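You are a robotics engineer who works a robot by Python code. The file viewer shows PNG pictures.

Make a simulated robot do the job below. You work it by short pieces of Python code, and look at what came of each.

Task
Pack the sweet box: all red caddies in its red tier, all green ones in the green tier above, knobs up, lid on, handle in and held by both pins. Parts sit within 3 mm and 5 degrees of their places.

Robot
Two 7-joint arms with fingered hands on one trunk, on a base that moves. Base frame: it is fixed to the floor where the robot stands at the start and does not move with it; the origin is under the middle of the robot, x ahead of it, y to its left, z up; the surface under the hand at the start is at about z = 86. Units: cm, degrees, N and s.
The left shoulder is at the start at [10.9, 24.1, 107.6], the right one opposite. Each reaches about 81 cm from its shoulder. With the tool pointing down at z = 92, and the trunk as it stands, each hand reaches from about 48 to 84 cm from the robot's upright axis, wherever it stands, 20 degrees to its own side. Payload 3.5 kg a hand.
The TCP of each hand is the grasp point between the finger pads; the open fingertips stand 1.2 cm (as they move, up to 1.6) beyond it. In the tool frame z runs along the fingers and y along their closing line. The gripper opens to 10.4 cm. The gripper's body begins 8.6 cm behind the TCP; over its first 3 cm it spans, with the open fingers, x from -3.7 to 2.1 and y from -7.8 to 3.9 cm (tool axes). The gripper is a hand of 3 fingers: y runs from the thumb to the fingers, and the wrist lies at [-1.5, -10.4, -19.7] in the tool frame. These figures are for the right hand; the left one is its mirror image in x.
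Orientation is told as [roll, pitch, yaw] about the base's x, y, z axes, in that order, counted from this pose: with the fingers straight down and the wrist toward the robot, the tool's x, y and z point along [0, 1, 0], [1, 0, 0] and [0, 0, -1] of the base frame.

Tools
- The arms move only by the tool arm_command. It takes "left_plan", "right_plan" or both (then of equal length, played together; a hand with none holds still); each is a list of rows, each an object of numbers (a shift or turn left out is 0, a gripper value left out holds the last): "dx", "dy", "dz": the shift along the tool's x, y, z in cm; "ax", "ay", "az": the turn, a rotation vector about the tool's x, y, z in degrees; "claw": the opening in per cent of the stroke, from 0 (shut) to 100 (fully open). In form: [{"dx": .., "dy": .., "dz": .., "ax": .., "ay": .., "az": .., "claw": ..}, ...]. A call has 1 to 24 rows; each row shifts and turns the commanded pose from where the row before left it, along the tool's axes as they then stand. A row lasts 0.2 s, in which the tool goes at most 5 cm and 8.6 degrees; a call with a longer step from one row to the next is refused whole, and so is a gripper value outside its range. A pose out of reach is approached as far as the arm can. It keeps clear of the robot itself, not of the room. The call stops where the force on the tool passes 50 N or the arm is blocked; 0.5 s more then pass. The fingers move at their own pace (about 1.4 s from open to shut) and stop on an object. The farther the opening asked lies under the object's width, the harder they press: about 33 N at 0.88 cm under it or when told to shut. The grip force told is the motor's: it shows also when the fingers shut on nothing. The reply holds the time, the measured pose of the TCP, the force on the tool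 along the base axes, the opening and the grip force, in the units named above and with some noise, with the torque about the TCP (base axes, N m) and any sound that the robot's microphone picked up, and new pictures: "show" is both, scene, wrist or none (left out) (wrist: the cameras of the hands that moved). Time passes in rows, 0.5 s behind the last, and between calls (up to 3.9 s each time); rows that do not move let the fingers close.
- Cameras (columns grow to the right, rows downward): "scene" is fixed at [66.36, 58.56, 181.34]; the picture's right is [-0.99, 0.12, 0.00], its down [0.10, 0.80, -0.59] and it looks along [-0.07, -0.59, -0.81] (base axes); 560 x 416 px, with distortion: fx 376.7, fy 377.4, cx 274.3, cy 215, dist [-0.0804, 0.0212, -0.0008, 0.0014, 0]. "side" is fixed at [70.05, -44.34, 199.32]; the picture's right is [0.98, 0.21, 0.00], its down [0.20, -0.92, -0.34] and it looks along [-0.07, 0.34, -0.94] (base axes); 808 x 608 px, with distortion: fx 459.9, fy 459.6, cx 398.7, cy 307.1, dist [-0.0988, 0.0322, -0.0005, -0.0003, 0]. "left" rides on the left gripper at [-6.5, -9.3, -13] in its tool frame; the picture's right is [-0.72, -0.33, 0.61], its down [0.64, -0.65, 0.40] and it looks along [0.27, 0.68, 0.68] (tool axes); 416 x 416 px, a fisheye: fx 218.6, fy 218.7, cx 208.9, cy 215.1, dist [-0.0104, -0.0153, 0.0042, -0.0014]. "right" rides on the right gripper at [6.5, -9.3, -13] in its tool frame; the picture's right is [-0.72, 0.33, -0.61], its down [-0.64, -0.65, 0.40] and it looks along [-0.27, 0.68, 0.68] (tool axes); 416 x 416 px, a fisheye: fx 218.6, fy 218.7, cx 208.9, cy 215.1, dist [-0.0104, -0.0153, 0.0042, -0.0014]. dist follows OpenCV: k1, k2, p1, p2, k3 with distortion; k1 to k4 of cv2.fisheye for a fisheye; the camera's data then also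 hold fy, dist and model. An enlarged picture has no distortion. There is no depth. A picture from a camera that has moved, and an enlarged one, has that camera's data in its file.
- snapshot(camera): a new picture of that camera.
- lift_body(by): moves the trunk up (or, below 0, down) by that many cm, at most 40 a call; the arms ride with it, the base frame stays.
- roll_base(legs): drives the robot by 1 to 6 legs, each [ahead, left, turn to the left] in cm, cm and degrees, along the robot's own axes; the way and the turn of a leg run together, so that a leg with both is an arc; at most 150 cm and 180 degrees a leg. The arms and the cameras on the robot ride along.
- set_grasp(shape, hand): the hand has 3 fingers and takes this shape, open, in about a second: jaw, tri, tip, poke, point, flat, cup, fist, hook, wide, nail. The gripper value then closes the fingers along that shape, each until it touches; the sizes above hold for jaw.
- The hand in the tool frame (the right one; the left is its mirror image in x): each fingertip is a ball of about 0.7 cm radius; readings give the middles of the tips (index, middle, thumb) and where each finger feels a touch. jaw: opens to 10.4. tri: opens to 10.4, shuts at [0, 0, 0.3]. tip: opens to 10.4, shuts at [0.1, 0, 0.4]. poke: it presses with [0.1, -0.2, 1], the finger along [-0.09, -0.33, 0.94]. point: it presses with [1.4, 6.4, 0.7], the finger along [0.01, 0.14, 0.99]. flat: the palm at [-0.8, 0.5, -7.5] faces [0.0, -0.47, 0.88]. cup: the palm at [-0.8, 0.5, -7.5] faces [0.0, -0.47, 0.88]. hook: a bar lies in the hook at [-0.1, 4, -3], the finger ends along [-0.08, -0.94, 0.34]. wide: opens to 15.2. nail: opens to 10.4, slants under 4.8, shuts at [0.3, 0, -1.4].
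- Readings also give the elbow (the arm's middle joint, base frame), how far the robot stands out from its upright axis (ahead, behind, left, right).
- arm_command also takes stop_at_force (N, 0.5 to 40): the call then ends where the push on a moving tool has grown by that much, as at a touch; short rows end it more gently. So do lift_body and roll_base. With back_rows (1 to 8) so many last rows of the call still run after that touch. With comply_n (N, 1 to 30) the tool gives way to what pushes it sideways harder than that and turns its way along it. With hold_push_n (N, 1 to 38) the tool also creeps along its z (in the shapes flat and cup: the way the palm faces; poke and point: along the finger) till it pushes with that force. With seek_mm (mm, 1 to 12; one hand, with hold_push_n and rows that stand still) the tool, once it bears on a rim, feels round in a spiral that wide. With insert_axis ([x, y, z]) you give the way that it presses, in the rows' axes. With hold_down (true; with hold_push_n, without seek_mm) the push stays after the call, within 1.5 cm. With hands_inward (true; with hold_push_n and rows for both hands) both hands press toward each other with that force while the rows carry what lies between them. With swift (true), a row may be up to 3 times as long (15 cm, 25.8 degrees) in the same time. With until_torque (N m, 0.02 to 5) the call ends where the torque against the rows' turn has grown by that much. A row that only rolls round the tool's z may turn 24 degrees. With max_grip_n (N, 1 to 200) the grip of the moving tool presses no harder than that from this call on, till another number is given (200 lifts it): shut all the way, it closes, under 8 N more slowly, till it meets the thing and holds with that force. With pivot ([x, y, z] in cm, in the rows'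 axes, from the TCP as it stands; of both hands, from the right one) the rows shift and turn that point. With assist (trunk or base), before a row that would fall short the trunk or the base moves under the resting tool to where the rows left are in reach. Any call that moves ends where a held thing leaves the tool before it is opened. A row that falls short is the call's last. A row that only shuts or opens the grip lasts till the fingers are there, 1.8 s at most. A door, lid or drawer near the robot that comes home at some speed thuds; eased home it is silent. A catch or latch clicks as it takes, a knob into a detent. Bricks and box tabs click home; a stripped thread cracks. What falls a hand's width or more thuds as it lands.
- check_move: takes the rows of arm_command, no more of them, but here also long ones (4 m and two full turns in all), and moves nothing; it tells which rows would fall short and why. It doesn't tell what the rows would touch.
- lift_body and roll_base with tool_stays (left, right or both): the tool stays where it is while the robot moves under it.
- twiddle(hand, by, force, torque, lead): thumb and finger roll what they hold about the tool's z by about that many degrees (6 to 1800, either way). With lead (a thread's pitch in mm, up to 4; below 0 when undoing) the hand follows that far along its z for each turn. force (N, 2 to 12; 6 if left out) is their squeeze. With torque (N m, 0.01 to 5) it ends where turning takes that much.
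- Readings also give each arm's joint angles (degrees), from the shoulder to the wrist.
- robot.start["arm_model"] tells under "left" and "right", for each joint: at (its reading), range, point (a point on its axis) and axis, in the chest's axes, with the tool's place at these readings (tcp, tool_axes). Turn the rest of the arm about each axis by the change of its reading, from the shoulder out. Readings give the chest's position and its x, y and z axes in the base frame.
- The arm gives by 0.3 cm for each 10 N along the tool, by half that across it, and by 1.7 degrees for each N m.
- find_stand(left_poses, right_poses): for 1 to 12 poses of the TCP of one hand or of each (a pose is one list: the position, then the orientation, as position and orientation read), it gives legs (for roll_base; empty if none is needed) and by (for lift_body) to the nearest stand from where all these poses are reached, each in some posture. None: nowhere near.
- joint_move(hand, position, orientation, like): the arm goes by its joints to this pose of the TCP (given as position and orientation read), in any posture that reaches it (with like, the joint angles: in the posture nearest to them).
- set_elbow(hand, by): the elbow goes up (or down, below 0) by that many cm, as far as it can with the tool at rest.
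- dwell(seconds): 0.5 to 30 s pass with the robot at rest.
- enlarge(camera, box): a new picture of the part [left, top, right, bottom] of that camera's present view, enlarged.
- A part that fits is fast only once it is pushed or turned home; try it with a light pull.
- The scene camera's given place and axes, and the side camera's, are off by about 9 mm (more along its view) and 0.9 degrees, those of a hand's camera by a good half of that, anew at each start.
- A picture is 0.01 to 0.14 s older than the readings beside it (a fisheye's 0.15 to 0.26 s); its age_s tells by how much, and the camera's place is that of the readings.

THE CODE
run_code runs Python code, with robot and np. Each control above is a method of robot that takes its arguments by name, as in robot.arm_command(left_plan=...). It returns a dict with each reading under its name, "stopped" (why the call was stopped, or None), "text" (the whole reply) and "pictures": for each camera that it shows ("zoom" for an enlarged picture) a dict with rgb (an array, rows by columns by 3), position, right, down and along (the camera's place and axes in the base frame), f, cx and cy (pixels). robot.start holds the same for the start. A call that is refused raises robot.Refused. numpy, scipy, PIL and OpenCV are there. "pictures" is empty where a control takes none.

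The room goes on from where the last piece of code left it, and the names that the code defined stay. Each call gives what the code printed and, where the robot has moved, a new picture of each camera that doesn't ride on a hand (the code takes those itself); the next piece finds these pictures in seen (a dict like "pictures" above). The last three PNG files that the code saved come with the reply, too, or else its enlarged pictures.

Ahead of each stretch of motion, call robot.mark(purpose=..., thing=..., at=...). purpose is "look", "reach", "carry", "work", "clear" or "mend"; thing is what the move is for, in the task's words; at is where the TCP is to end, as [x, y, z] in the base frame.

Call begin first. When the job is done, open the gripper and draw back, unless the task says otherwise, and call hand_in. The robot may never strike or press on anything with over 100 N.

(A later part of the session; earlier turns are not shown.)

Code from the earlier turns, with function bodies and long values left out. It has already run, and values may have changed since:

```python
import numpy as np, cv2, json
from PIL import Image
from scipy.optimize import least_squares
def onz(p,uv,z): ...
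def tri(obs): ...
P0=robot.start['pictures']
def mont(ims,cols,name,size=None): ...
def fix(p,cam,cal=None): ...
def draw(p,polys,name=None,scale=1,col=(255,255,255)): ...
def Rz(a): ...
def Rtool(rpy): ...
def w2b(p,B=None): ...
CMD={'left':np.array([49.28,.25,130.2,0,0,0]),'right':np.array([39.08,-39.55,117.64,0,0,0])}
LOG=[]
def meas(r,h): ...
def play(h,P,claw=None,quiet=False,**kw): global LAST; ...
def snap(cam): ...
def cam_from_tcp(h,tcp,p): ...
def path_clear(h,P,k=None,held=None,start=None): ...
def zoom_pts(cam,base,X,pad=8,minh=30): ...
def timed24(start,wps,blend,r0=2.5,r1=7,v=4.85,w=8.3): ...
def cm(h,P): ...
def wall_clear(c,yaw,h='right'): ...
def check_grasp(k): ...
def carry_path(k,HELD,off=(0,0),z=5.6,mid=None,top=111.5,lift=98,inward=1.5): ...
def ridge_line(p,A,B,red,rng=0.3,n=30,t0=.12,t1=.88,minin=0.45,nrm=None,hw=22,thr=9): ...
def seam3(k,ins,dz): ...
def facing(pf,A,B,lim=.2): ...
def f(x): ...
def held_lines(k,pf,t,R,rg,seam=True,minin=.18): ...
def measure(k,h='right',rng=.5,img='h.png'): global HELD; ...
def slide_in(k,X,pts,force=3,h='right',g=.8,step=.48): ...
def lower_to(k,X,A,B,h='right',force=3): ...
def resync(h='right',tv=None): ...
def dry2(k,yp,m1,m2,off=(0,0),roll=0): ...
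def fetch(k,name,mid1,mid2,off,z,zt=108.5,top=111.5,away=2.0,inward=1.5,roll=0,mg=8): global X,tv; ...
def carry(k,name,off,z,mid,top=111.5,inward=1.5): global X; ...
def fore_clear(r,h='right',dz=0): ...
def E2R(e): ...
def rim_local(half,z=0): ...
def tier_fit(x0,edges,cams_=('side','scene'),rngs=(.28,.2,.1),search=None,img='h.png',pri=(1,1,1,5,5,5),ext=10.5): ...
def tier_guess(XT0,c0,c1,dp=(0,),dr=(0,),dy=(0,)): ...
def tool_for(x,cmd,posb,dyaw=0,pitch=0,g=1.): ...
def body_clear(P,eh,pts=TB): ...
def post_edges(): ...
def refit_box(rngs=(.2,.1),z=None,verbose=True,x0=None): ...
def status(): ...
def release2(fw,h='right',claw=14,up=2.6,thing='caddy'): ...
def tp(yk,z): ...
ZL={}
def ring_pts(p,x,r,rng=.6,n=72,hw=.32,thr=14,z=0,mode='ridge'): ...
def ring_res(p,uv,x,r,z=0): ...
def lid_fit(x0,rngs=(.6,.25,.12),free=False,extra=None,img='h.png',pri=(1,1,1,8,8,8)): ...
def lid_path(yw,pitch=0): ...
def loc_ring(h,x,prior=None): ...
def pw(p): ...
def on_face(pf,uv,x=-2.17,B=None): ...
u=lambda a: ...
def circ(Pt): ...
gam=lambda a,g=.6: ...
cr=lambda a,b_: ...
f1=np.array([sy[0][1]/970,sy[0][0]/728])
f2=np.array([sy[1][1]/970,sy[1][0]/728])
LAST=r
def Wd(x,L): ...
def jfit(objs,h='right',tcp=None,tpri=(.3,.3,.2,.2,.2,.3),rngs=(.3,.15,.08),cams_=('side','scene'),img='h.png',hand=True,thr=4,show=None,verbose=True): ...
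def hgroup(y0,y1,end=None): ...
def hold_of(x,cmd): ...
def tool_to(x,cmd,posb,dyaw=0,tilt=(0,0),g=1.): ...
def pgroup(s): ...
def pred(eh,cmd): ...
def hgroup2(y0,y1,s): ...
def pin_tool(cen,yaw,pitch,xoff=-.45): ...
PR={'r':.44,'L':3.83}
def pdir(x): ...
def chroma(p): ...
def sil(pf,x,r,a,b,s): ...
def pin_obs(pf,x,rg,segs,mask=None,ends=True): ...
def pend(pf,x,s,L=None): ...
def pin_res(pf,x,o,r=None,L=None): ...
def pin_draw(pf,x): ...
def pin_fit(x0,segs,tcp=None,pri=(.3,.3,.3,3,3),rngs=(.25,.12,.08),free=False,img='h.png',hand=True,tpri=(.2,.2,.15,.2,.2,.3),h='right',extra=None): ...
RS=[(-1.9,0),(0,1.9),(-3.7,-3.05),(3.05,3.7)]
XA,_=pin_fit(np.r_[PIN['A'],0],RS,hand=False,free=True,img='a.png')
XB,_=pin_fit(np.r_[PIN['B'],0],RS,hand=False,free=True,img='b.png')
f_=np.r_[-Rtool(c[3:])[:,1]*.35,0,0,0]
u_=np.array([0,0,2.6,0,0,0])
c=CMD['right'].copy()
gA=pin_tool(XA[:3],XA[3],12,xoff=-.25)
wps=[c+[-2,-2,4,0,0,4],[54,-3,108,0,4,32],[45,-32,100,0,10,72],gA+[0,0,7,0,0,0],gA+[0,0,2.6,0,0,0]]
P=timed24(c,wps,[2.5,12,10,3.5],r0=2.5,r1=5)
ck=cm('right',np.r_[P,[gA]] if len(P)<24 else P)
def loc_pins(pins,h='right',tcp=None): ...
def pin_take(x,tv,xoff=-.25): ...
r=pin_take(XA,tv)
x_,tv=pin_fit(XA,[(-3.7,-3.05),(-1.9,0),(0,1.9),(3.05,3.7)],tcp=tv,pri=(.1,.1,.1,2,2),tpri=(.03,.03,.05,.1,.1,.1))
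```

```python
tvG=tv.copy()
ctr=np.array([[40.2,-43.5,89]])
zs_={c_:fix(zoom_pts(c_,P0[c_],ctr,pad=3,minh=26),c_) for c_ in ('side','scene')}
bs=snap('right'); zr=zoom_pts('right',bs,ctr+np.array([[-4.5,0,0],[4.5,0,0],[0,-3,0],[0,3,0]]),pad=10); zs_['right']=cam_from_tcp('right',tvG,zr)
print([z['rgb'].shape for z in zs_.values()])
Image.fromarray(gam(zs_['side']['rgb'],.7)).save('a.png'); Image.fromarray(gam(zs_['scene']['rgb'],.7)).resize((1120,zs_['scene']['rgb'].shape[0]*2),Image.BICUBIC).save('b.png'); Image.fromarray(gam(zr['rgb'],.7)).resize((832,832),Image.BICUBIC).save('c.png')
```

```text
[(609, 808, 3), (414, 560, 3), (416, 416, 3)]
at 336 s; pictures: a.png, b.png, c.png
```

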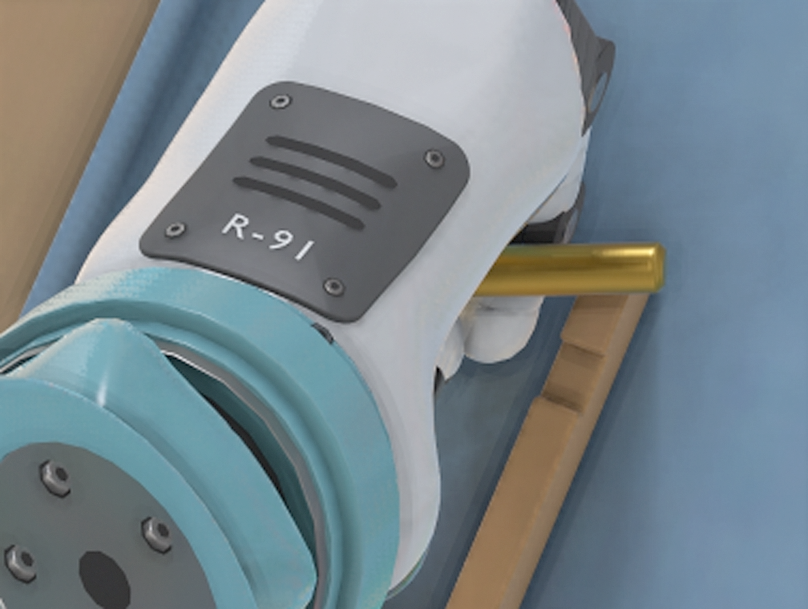

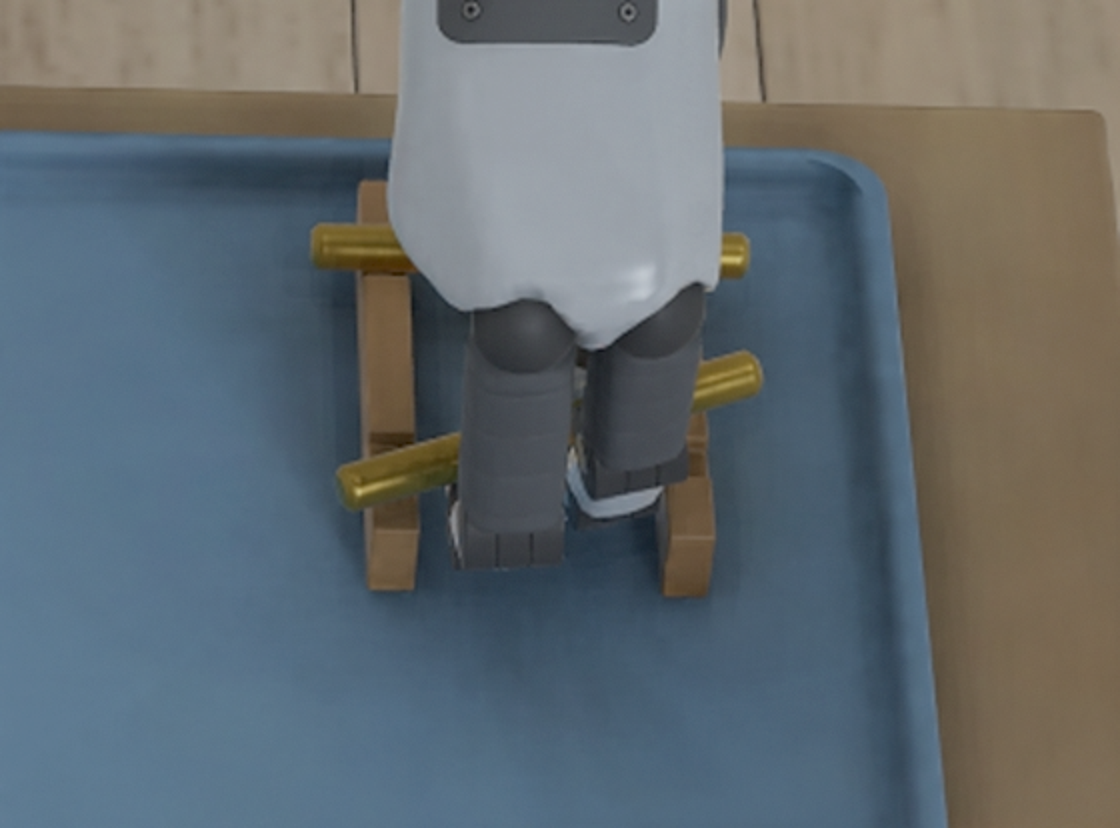

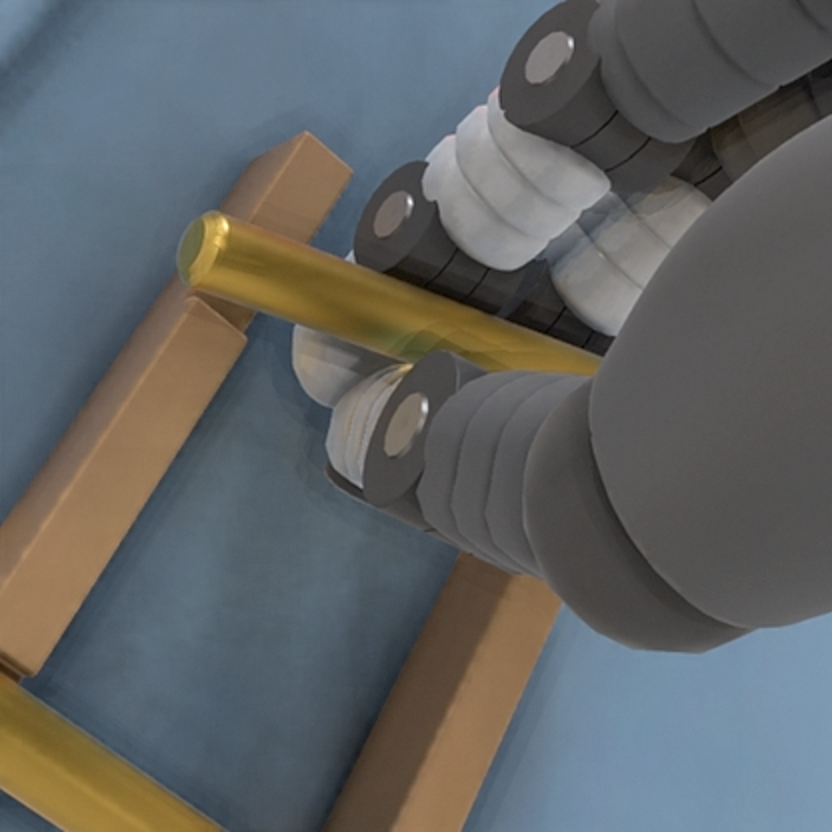

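```python
Fe=tri([(zs_['side'],(660,268)),(zs_['scene'],(347/2,488/2))]); Re=tri([(zs_['right'],(193/2,250/2)),(zs_['scene'],(757/2,371/2))]); print(Fe,Re,np.linalg.norm(Fe[0]-Re[0]))
d=Fe[0]-Re[0]; x0=np.r_[(Fe[0]+Re[0])/2,np.degrees(np.arctan2(d[1],d[0])),-np.degrees(np.arcsin(d[2]/np.linalg.norm(d)))]; print(x0)
x_,tv=pin_fit(x0,[(-3.6,-2.6),(-2.6,-1.4),(1.4,2.6),(2.6,3.6)],tcp=tvG,pri=(.3,.3,.3,3,3),tpri=(.03,.03,.05,.1,.1,.1)); print('pin in tool',Rtool(tv[3:]).T@(x_[:3]-tv[:3]),Rtool(tv[3:]).T@pdir(x_))
# rail: top corners at the +y end of the front rail, notch edges
print('rail end',tri([(ZL['side','pins'],(np.array((710,237))+.5)*f1-.5),(ZL['scene','pins'],(np.array((1302-970,491))+.5)*f2-.5)]))
for z_ in (87.7,87.8,87.9): print(z_,w2b(onz(zs_['side'],[(561,343),(539,398),(531,405),(566,420),(592,355)],z_),[*XA[:2],XA[3]]))
```

```text
(array([ 43.87, -42.26,  88.77]), [0.04, 0.04]) (array([ 36.53, -43.9 ,  89.23]), [0.01, 0.01]) 7.5295144469032484
[ 40.2  -43.08  89.    12.62   3.49]
  pin [ 40.22 -43.1   88.92  13.43   2.82] sd [0.05 0.03 0.03 0.65 0.69] r,L [0.38 3.78] | tcp-cmd [-0.28 -0.33  0.19 -0.36  0.06  0.07]
    side s1-1:-0.01 s1+1:0.04 s3-1:-0.01 s3+1:0.05 e0+1:-0.02
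    scene s-4-1:-0.01 s-4+1:0.08 s1-1:-0.00 s1+1:0.08 s3-1:-0.01 s3+1:0.07 e0-1:-0.03 e0+1:-0.11
    right s-4-1:-0.02 s-4+1:0.02 s-3-1:-0.01 s-3+1:0.03 e0-1:-0.13
pin in tool [-0.21  0.7  -0.83] [-0.93  0.37 -0.03]
rail end (array([ 42.6 , -42.13,  87.85]), [0.0, 0.0])
87.7 [[ 2.18  0.47 87.7 ]
 [ 2.2  -0.42 87.7 ]
 [ 2.12 -0.56 87.7 ]
 [ 2.75 -0.59 87.7 ]
 [ 2.73  0.47 87.7 ]]
87.8 [[ 2.21  0.47 87.8 ]
 [ 2.23 -0.42 87.8 ]
 [ 2.15 -0.56 87.8 ]
 [ 2.77 -0.58 87.8 ]
 [ 2.76  0.47 87.8 ]]
87.9 [[ 2.23  0.48 87.9 ]
 [ 2.25 -0.42 87.9 ]
 [ 2.17 -0.56 87.9 ]
 [ 2.8  -0.58 87.9 ]
 [ 2.78  0.48 87.9 ]]
at 336 s; pictures: h.png
```

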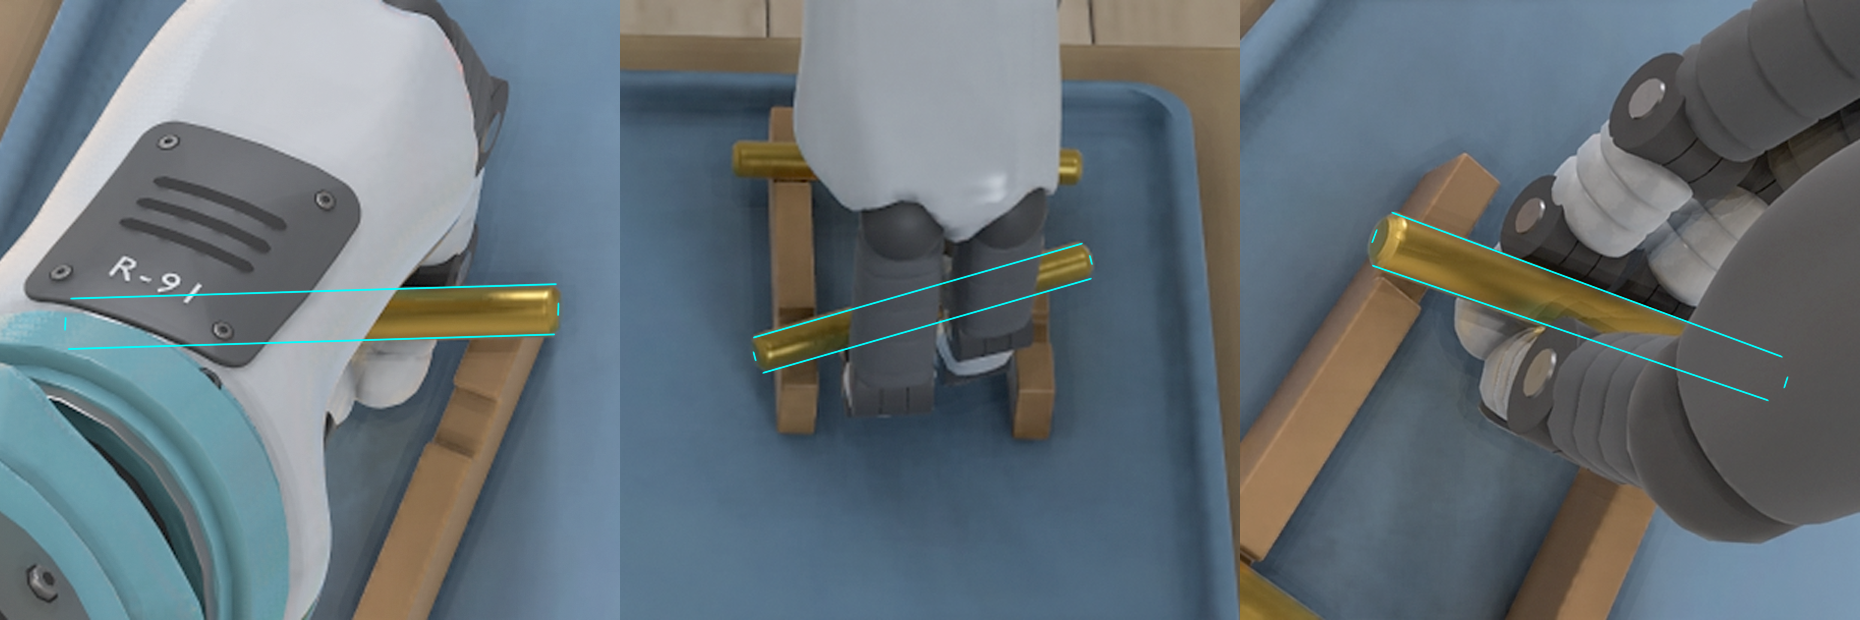

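```python
c=CMD['right'].copy(); robot.mark(purpose='mend',thing='first pin',at=[float(c[0]),float(c[1]),float(c[2])])
u_=np.array([0,0,.7,0,0,0]); r=play('right',[c+u_*.5,c+u_,c+u_,c+u_],claw=[0,0,5,5]); print(r['right_fingertips'])
ctr=np.array([[40.2,-43.5,89]])
zs_={c_:fix(zoom_pts(c_,P0[c_],ctr,pad=3,minh=26),c_) for c_ in ('side','scene')}
bs=snap('right'); zr=zoom_pts('right',bs,ctr+np.array([[-4.5,0,0],[4.5,0,0],[0,-3,0],[0,3,0]]),pad=10); zs_['right']=cam_from_tcp('right',tvG+u_,zr)
mont([gam(z['rgb'],.7)[:,(z['rgb'].shape[1]-z['rgb'].shape[0])//2:][:,:z['rgb'].shape[0]] for z in zs_.values()],3,'a.png',size=(620,620))
```

```text
right t 337.3 stop None | pos [40.07, -43.68, 88.68] [0.1, 12.1, 82.0] err [-0.11 -0.1  -0.08 -0.27  0.1   0.07] 
   F [0.8, 0.2, -0.6] T [-0.04, 0.01, -0.02] open 0.34 grip 0.1 elbow [21.44, -35.09, 123.75] q [48.1, 82.8, -78.9, 52.7, 132.6, -71.4, -122.8]
    {'left_mean force': [0.07, -0.38, -0.28], 'right_mean force': [0.35, -0.06, -0.39], "right joints allow a turn about the tool's z of": [90.0, -80.0]}
[[0.92, 0.89, 0.38], [-0.91, 0.89, 0.41], [0.0, -0.95, 0.19]]
at 338 s; pictures: scene, side, a.png
```

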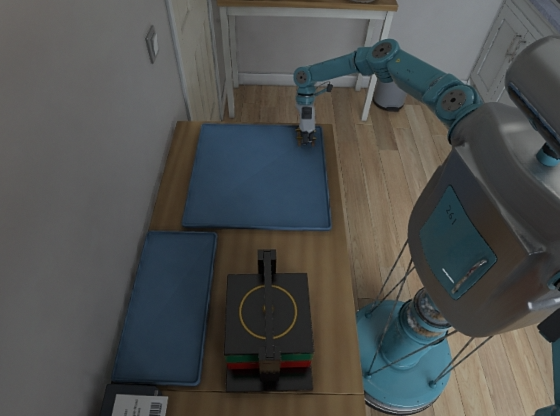

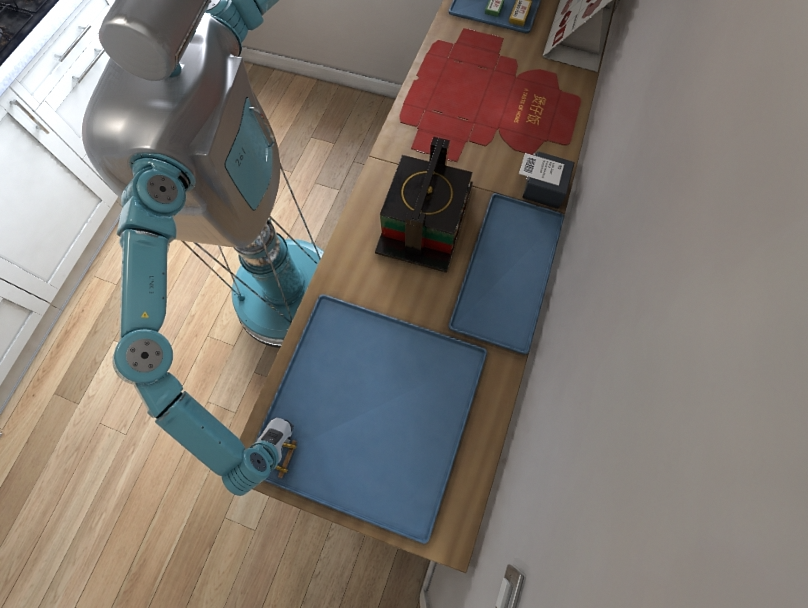

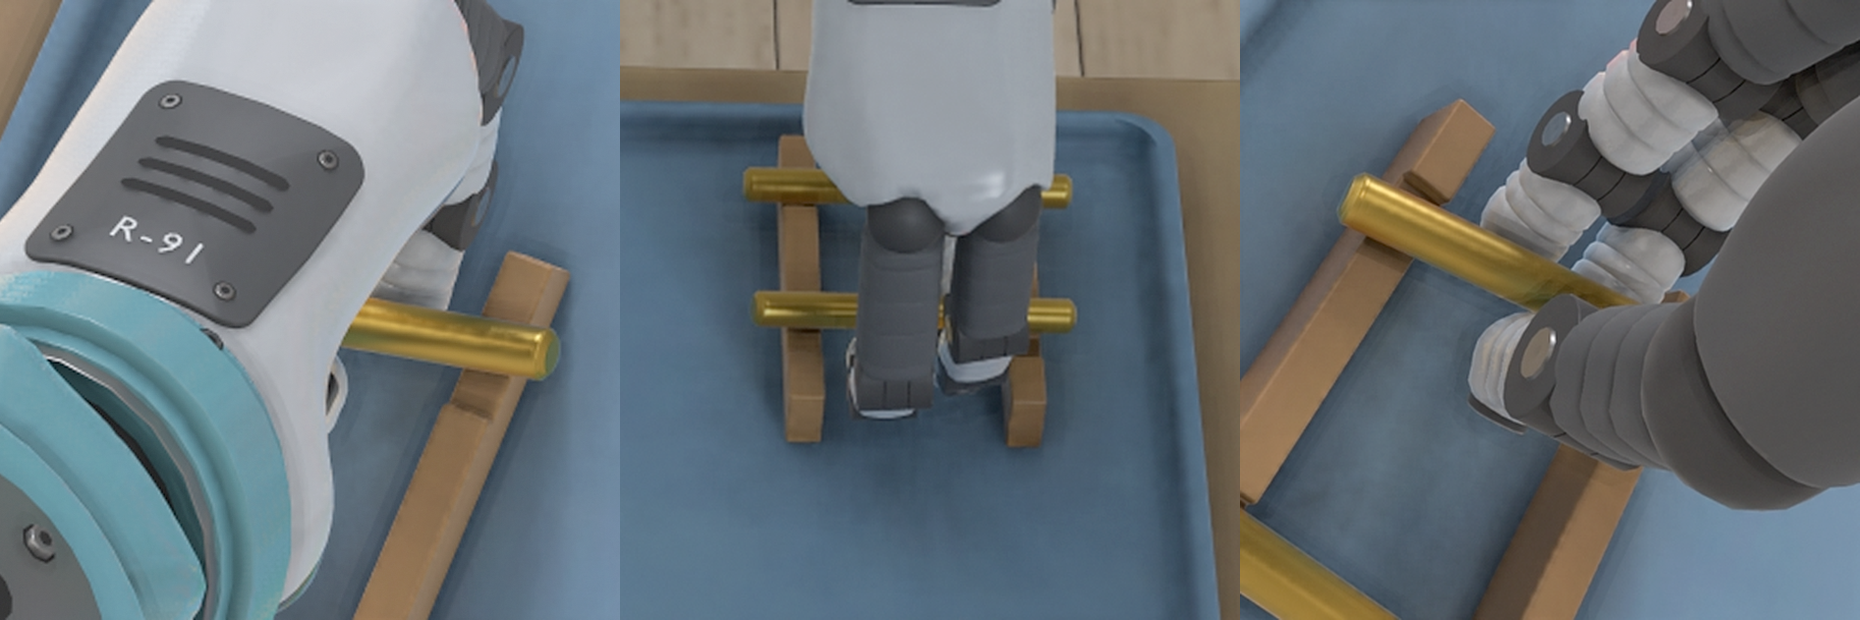

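```python
sg=[(-3.6,-2.6),(-2.6,-1.4),(1.4,2.6),(2.6,3.6)]
s_=609/620; s2_=414/620; s3_=416/620
Fe=tri([(zs_['side'],(99+549*s_,357*s_)),(zs_['scene'],(73+(757-620)*s2_,308*s2_))]); Re=tri([(zs_['right'],((1350-1240)*s3_,197*s3_)),(zs_['scene'],(73+(1074-620)*s2_,315*s2_))]); print(Fe,Re)
d=Fe[0]-Re[0]; x0=np.r_[(Fe[0]+Re[0])/2,np.degrees(np.arctan2(d[1],d[0])),-np.degrees(np.arcsin(d[2]/np.linalg.norm(d)))]; print(x0)
tv=loc_pins([XB],tcp=tvG+u_-[0,0,.15,0,0,0])
x_,tv2=pin_fit(x0,sg,tcp=tv,pri=(.3,.3,.3,3,3),tpri=(.05,.02,.3,.1,.1,.1)); print('tcp',tv2,'pin in tool',Rtool(tv2[3:]).T@(x_[:3]-tv2[:3]),Rtool(tv2[3:]).T@pdir(x_))
```

```text
(array([ 44.01, -43.55,  89.32]), [0.05, 0.05]) (array([ 36.55, -43.77,  88.25]), [0.01, 0.01])
[ 40.28 -43.66  88.79   1.68  -8.22]
  tcp [ 39.9  -43.77  88.95   0.02  12.07  81.99] minus cmd [-0.28 -0.18  0.19 -0.35  0.07  0.06] sd [0.04 0.01 0.08 0.2  0.2  0.22] 
   s-2-1:-0.02 s-2+1:0.03 s0-1:-0.01 s0+1:0.02 s-4-1:-0.01 s-4+1:0.01 s3-1:-0.03 s3+1:0.04 e0-1:0.00 e0+1:0.00
  pin [ 40.2  -43.71  88.74   2.45  -9.43] sd [0.03 0.02 0.03 0.42 0.44] r,L [0.38 3.78] | tcp-cmd [-0.29 -0.19 -0.15 -0.35  0.07  0.06]
    side s1-1:-0.05 s1+1:0.01 s3-1:-0.04 s3+1:0.01 e0+1:-0.01
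    scene s-4-1:-0.07 s-4+1:0.02 s1-1:-0.07 s1+1:0.01 s3-1:-0.07 s3+1:0.01 e0-1:-0.14 e0+1:-0.01
    right s-4-1:-0.02 s-4+1:0.01 s-3-1:-0.04 s-3+1:0.01 e0-1:-0.01
tcp [ 39.89 -43.77  88.61   0.02  12.07  81.99] pin in tool [-0.3   0.07 -0.15] [-0.97  0.14 -0.2 ]
at 338 s; pictures: h.png
```

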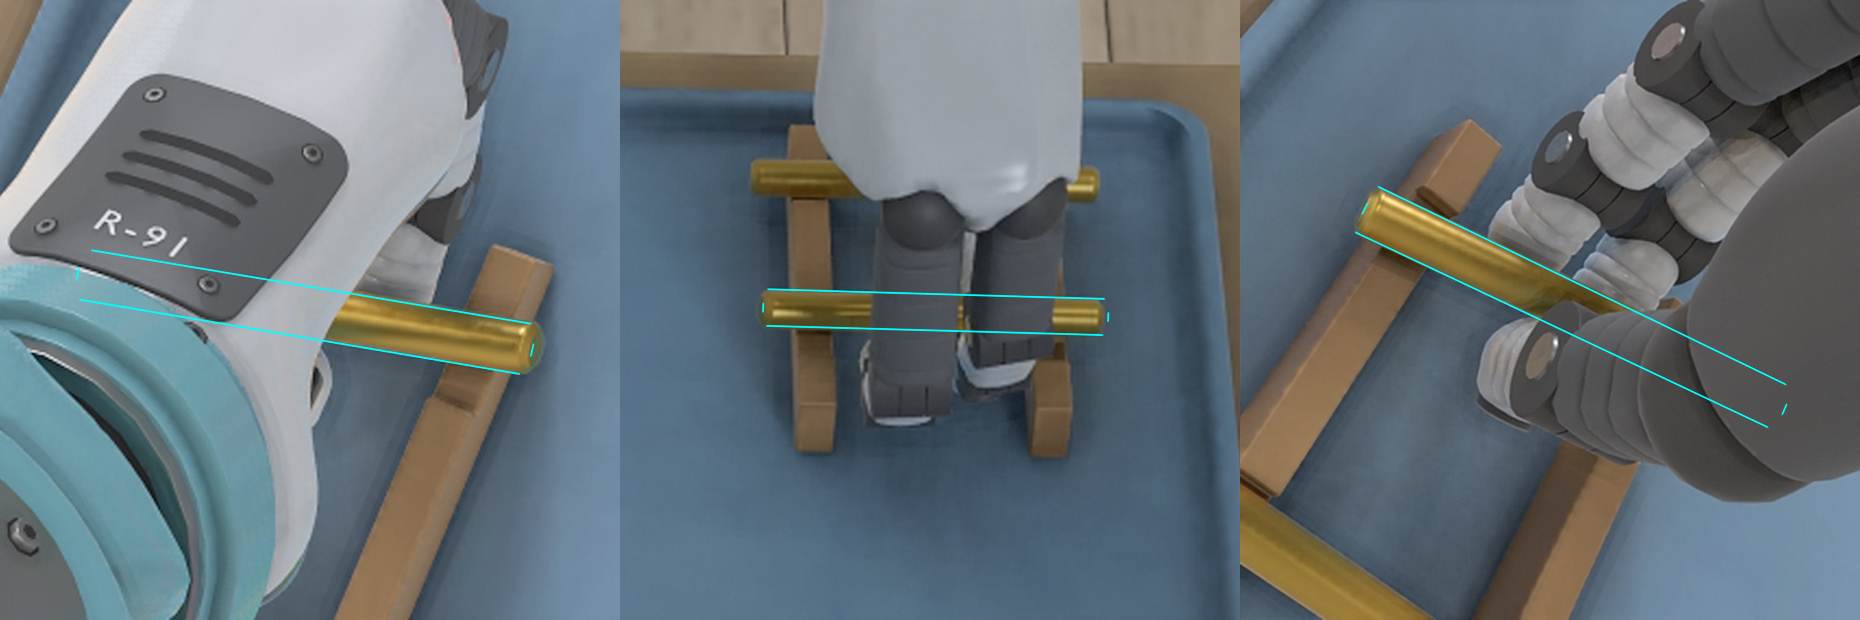

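```python
c=CMD['right'].copy(); b=tv2-c
def about(cmd,b,pt,dyaw,shift):
    g=cmd.copy(); t=cmd[:3]+b[:3]; g[:3]=pt+Rz(dyaw)@(t-pt)+shift-b[:3]; g[5]+=dyaw; return g
A_=about(c,b,x_[:3],-10.5,np.r_[XA[:2]-x_[:2],-.3]); B_=A_-[0,0,.38,0,0,0]
r=play('right',np.array([c+(A_-c)*.35,c+(A_-c)*.7,A_,(A_+B_)/2,B_]),stop_at_force=4)
x_,tv2=pin_fit(XA+[0,0,.1,0,0],sg,tcp=CMD['right']+b,pri=(.3,.3,.3,5,5),rngs=(.5,.25,.12,.08),tpri=(.1,.1,.1,.1,.1,.1)); print('tcp',tv2,'pin in tool',Rtool(tv2[3:]).T@(x_[:3]-tv2[:3]),x_-XA)
```

```text
right t 338.8 stop None | pos [40.2, -43.8, 88.09] [0.3, 12.1, 71.4] err [ 0.04 -0.14  0.01 -0.07  0.1  -0.03] 
   F [0.8, 0.2, -0.2] T [-0.02, 0.02, 0.01] open 0.34 grip 0.0 elbow [20.75, -35.65, 123.43] q [45.6, 83.9, -79.1, 54.1, 136.9, -65.9, -115.5]
    {"right joints allow a turn about the tool's z of": [90.0, -80.0]}
  pin [ 40.29 -43.82  88.13  -8.08  -5.64] sd [0.04 0.03 0.03 0.66 0.62] r,L [0.38 3.78] | tcp-cmd [-0.2  -0.16 -0.09 -0.35  0.07  0.06]
    side s1-1:-0.05 s1+1:0.01 s3-1:-0.01 s3+1:0.01 e0+1:-0.02
    scene s-4-1:-0.01 s-4+1:0.06 s-3-1:-0.01 s-3+1:0.04 s3-1:-0.01 s3+1:0.07 e0-1:-0.07 e0+1:0.01
    right s-4-1:0.01 s-4+1:-0.00 s-3-1:-0.04 s-3+1:0.02 e0-1:0.01
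tcp [ 39.96 -43.82  87.99   0.02  12.07  71.5 ] pin in tool [-0.31  0.07 -0.16] [ 0.1   0.02  0.17 -0.02 -5.64]
at 339 s; pictures: scene, side, h.png
```

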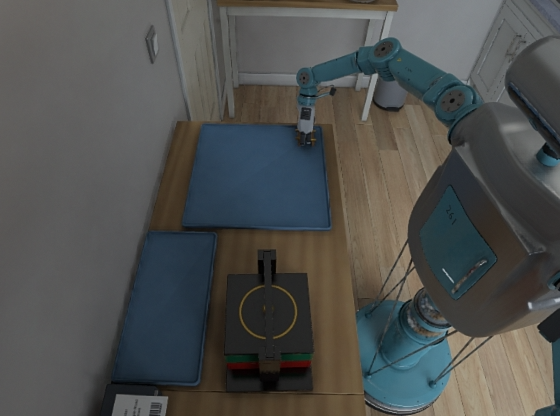

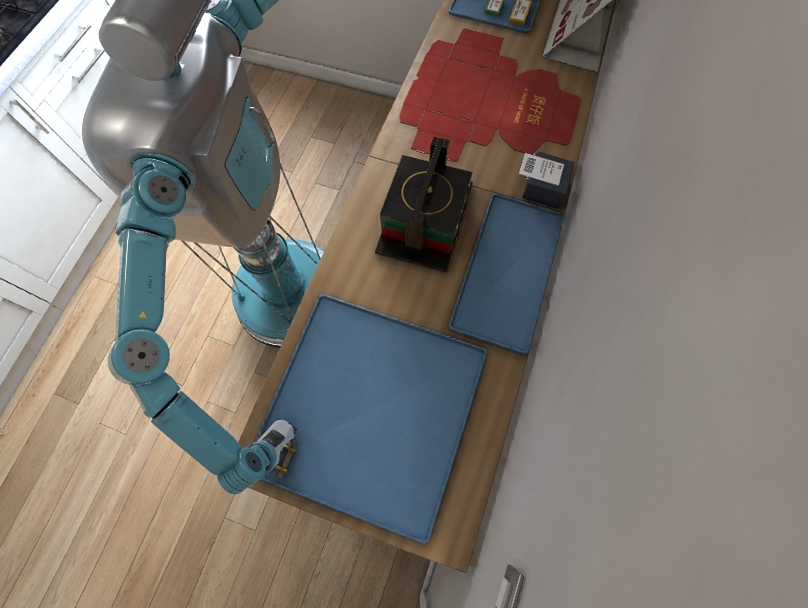

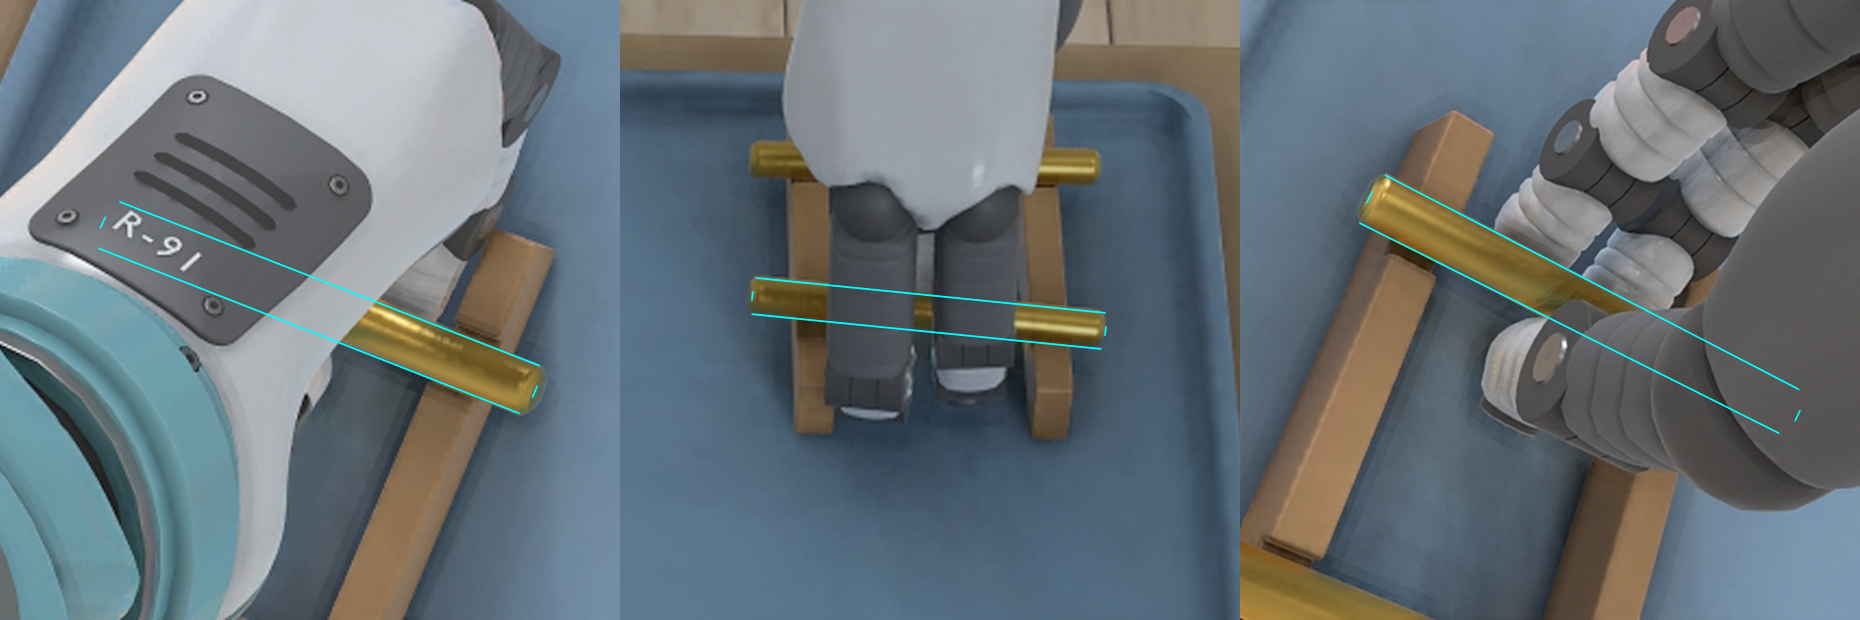

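```python
c=CMD['right'].copy(); b=tv2-c; b[2]=-.07
g=c.copy(); g[5]=81.93; R=Rtool(g[3:]+b[3:]); g[:3]=np.r_[40.27,-43.85,87.94]-R@[-.25,0,.36]-b[:3]
r=play('right',np.array([c,c,c+(g-c)*.3,c+(g-c)*.7,g,g]),claw=16,stop_at_force=4); print(r['right_fingertips'])
x_,tv2=pin_fit(XA+[.08,0,0,0,0],sg+[(-1.4,0)],tcp=CMD['right']+b,pri=(.2,.1,.03,2,.3),rngs=(.3,.15,.08),tpri=(.1,.05,.15,.1,.1,.1)); print('tcp',tv2,'pin in tool',Rtool(tv2[3:]).T@(x_[:3]-tv2[:3]),x_-XA)
x2,tv3=pin_fit(XB,RS,tcp=tv2,pri=(.01,.01,.01,.1,.1),rngs=(.2,.1),tpri=(.1,.1,.01,.01,.01,.01),img='a.png'); print(tv3)
```

```text
right t 340.8 stop None | pos [40.34, -43.75, 88.36] [0.3, 12.1, 81.9] err [ 0.1  -0.17 -0.   -0.07  0.1  -0.03] 
   F [0.3, -0.4, 0.9] T [0.03, -0.03, 0.0] open 1.53 grip 0.1 elbow [21.32, -35.1, 123.49] q [47.1, 82.1, -77.8, 51.9, 132.4, -71.6, -123.0]
    {"right joints allow a turn about the tool's z of": [90.0, -80.0]}
[[0.87, 1.56, 0.41], [-0.8, 1.55, 0.39], [-0.01, -1.66, 0.25]]
  pin [ 40.35 -43.81  87.92  -8.41   0.38] sd [0.04 0.03 0.03 0.47 0.48] r,L [0.38 3.78] | tcp-cmd [-0.21 -0.16  0.05 -0.35  0.07  0.07]
    side s1-1:-0.04 s1+1:0.02 s3-1:-0.01 s3+1:0.01 e0+1:-0.04
    scene s-4-1:-0.06 s-4+1:0.01 s1-1:-0.02 s1+1:0.03 s3-1:-0.01 s3+1:0.06 e0-1:-0.05 e0+1:0.00
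    right s-4-1:0.00 s-4+1:-0.00 s-3-1:-0.04 s-3+1:0.02 s-1-1:-0.03 s-1+1:0.02 e0-1:-0.00
tcp [ 40.03 -43.74  88.42   0.01  12.07  82.  ] pin in tool [-0.33  0.08  0.48] [ 0.16  0.04 -0.04 -0.34  0.38]
  pin [ 39.48 -48.8   87.97  -8.06  -0.01] sd [0.01 0.01 0.01 0.1  0.1 ] r,L [0.35 3.78] | tcp-cmd [-0.16 -0.14  0.05 -0.35  0.07  0.07]
    side s0-1:0.01 s3-1:0.01 s3+1:-0.02 e0+1:-0.06
    scene s-4-1:-0.02 s-4+1:0.01 s3-1:-0.01 s3+1:0.01 e0-1:-0.03 e0+1:-0.03
    right s-2-1:0.00 s-2+1:0.00 s0-1:0.01 s0+1:-0.02 s-4-1:0.02 s-4+1:-0.01 s3-1:-0.00 s3+1:0.02 e0-1:-0.01 e0+1:-0.08
[ 40.07 -43.72  88.42   0.01  12.07  82.  ]
at 341 s; pictures: scene, side, h.png, a.png
```

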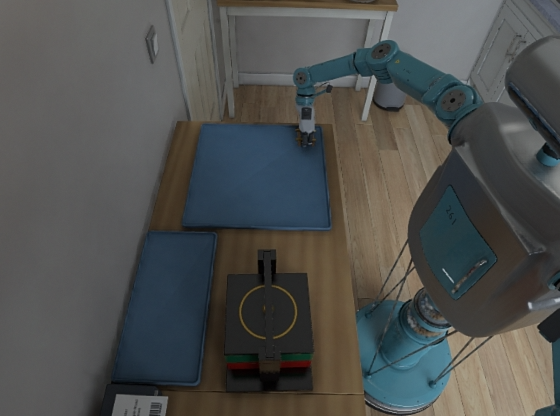

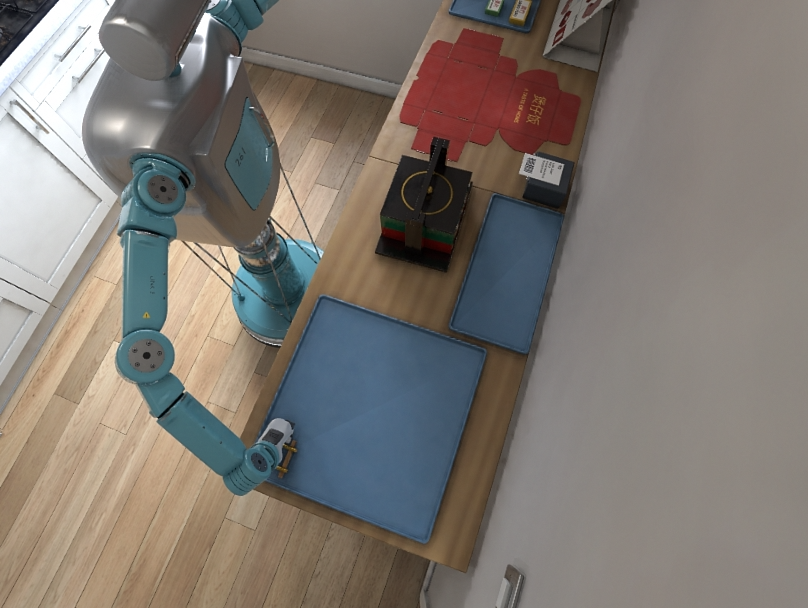

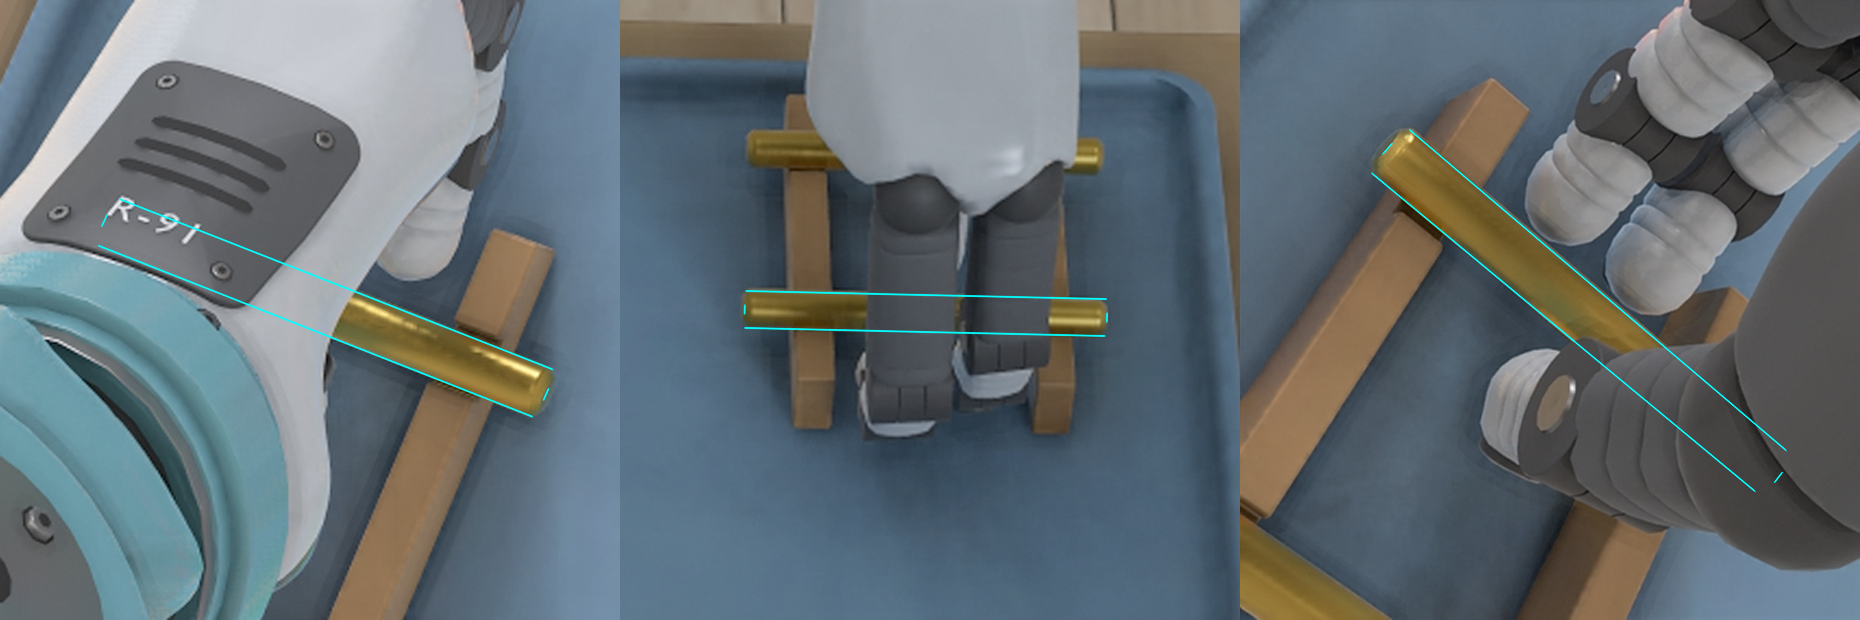

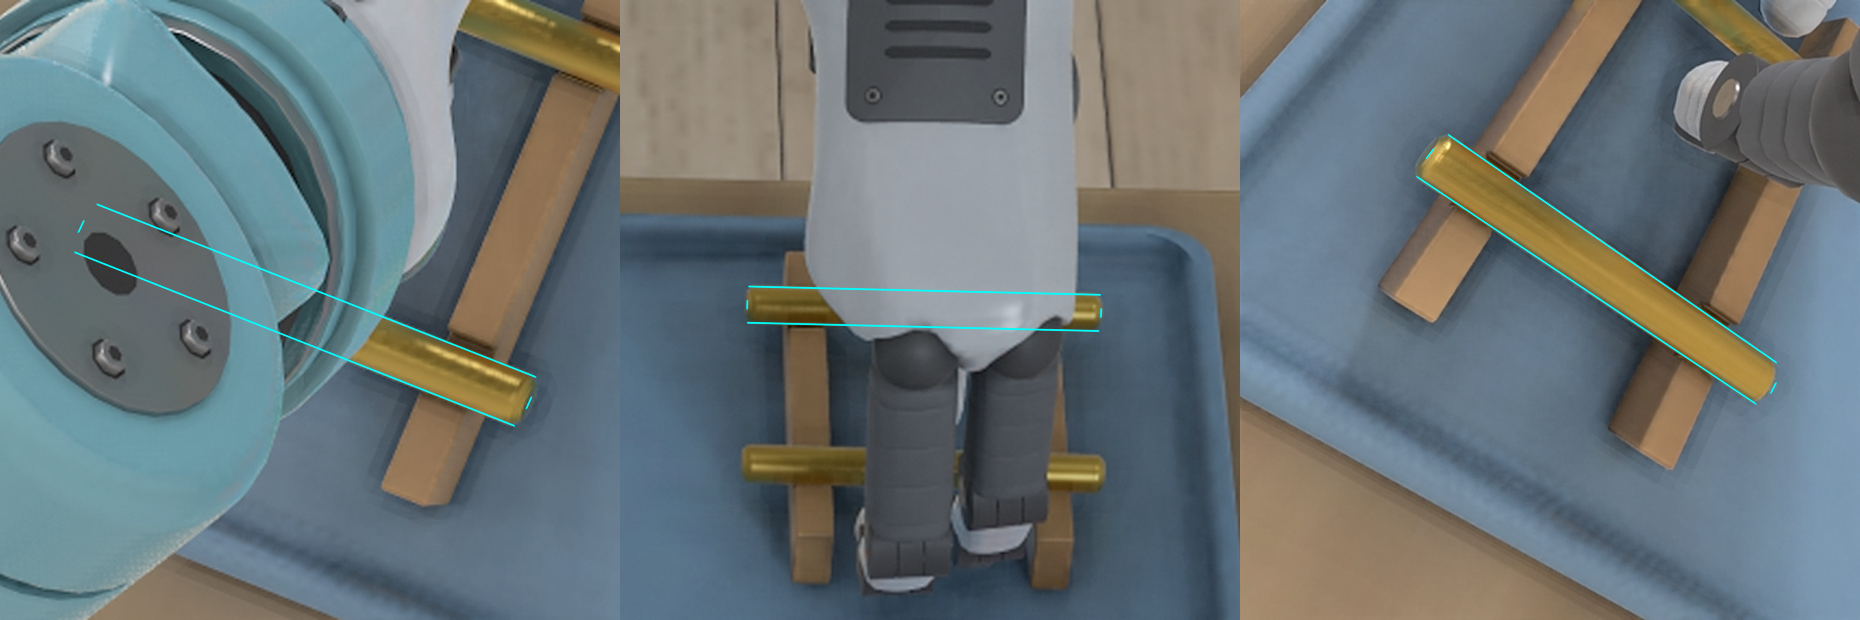

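```python
c=CMD['right'].copy(); b=tv2-c
r=play('right',np.array([c]*5),claw=0,max_grip_n=5); print(r['right_fingertips'])
x_,tv2=pin_fit(x_,sg,tcp=CMD['right']+b,pri=(.2,.2,.2,3,3),rngs=(.3,.15,.08),tpri=(.05,.05,.05,.1,.1,.1)); print('tcp',tv2,'pin in tool',Rtool(tv2[3:]).T@(x_[:3]-tv2[:3]),x_-XA)
```

```text
right t 342.6 stop None | pos [40.37, -43.73, 88.34] [0.4, 12.1, 81.9] err [ 0.13 -0.15 -0.02  0.03  0.1  -0.03] 
   F [-0.3, 0.3, -0.2] T [-0.01, 0.0, 0.0] open 0.29 grip 5.6 elbow [21.16, -35.12, 123.38] q [47.1, 82.1, -77.8, 51.9, 132.4, -71.6, -122.9]
    {'left_mean force': [0.24, 0.0, 0.0], 'right_mean force': [0.12, 0.18, -0.03], 'right_touch': [[0.95, 0.42, 0.33], [-0.79, 0.42, 0.42], [-0.02, -0.47, 0.35]], "right joints allow a turn about the tool's z of": [90.0, -80.0]}
[[0.8, 0.91, 0.38], [-0.92, 0.9, 0.42], [-0.06, -0.97, 0.24]]
  pin [ 40.35 -43.85  87.94  -8.46   0.75] sd [0.03 0.02 0.02 0.39 0.41] r,L [0.38 3.78] | tcp-cmd [-0.21 -0.16  0.06 -0.36  0.07  0.07]
    side s1-1:-0.02 s1+1:0.02 s3-1:-0.00 s3+1:0.02 e0+1:-0.03
    scene s-4-1:-0.06 s-4+1:0.01 s1-1:-0.01 s1+1:0.02 s3-1:0.00 s3+1:0.08 e0-1:-0.05 e0+1:-0.00
    right s-4-1:0.02 s-4+1:0.00 s-3-1:-0.04 s-3+1:0.02 e0-1:-0.00
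tcp [ 40.03 -43.74  88.42   0.01  12.07  82.  ] pin in tool [-0.34  0.03  0.49] [ 0.16 -0.01 -0.02 -0.39  0.75]
at 343 s; pictures: scene, side, h.png
```

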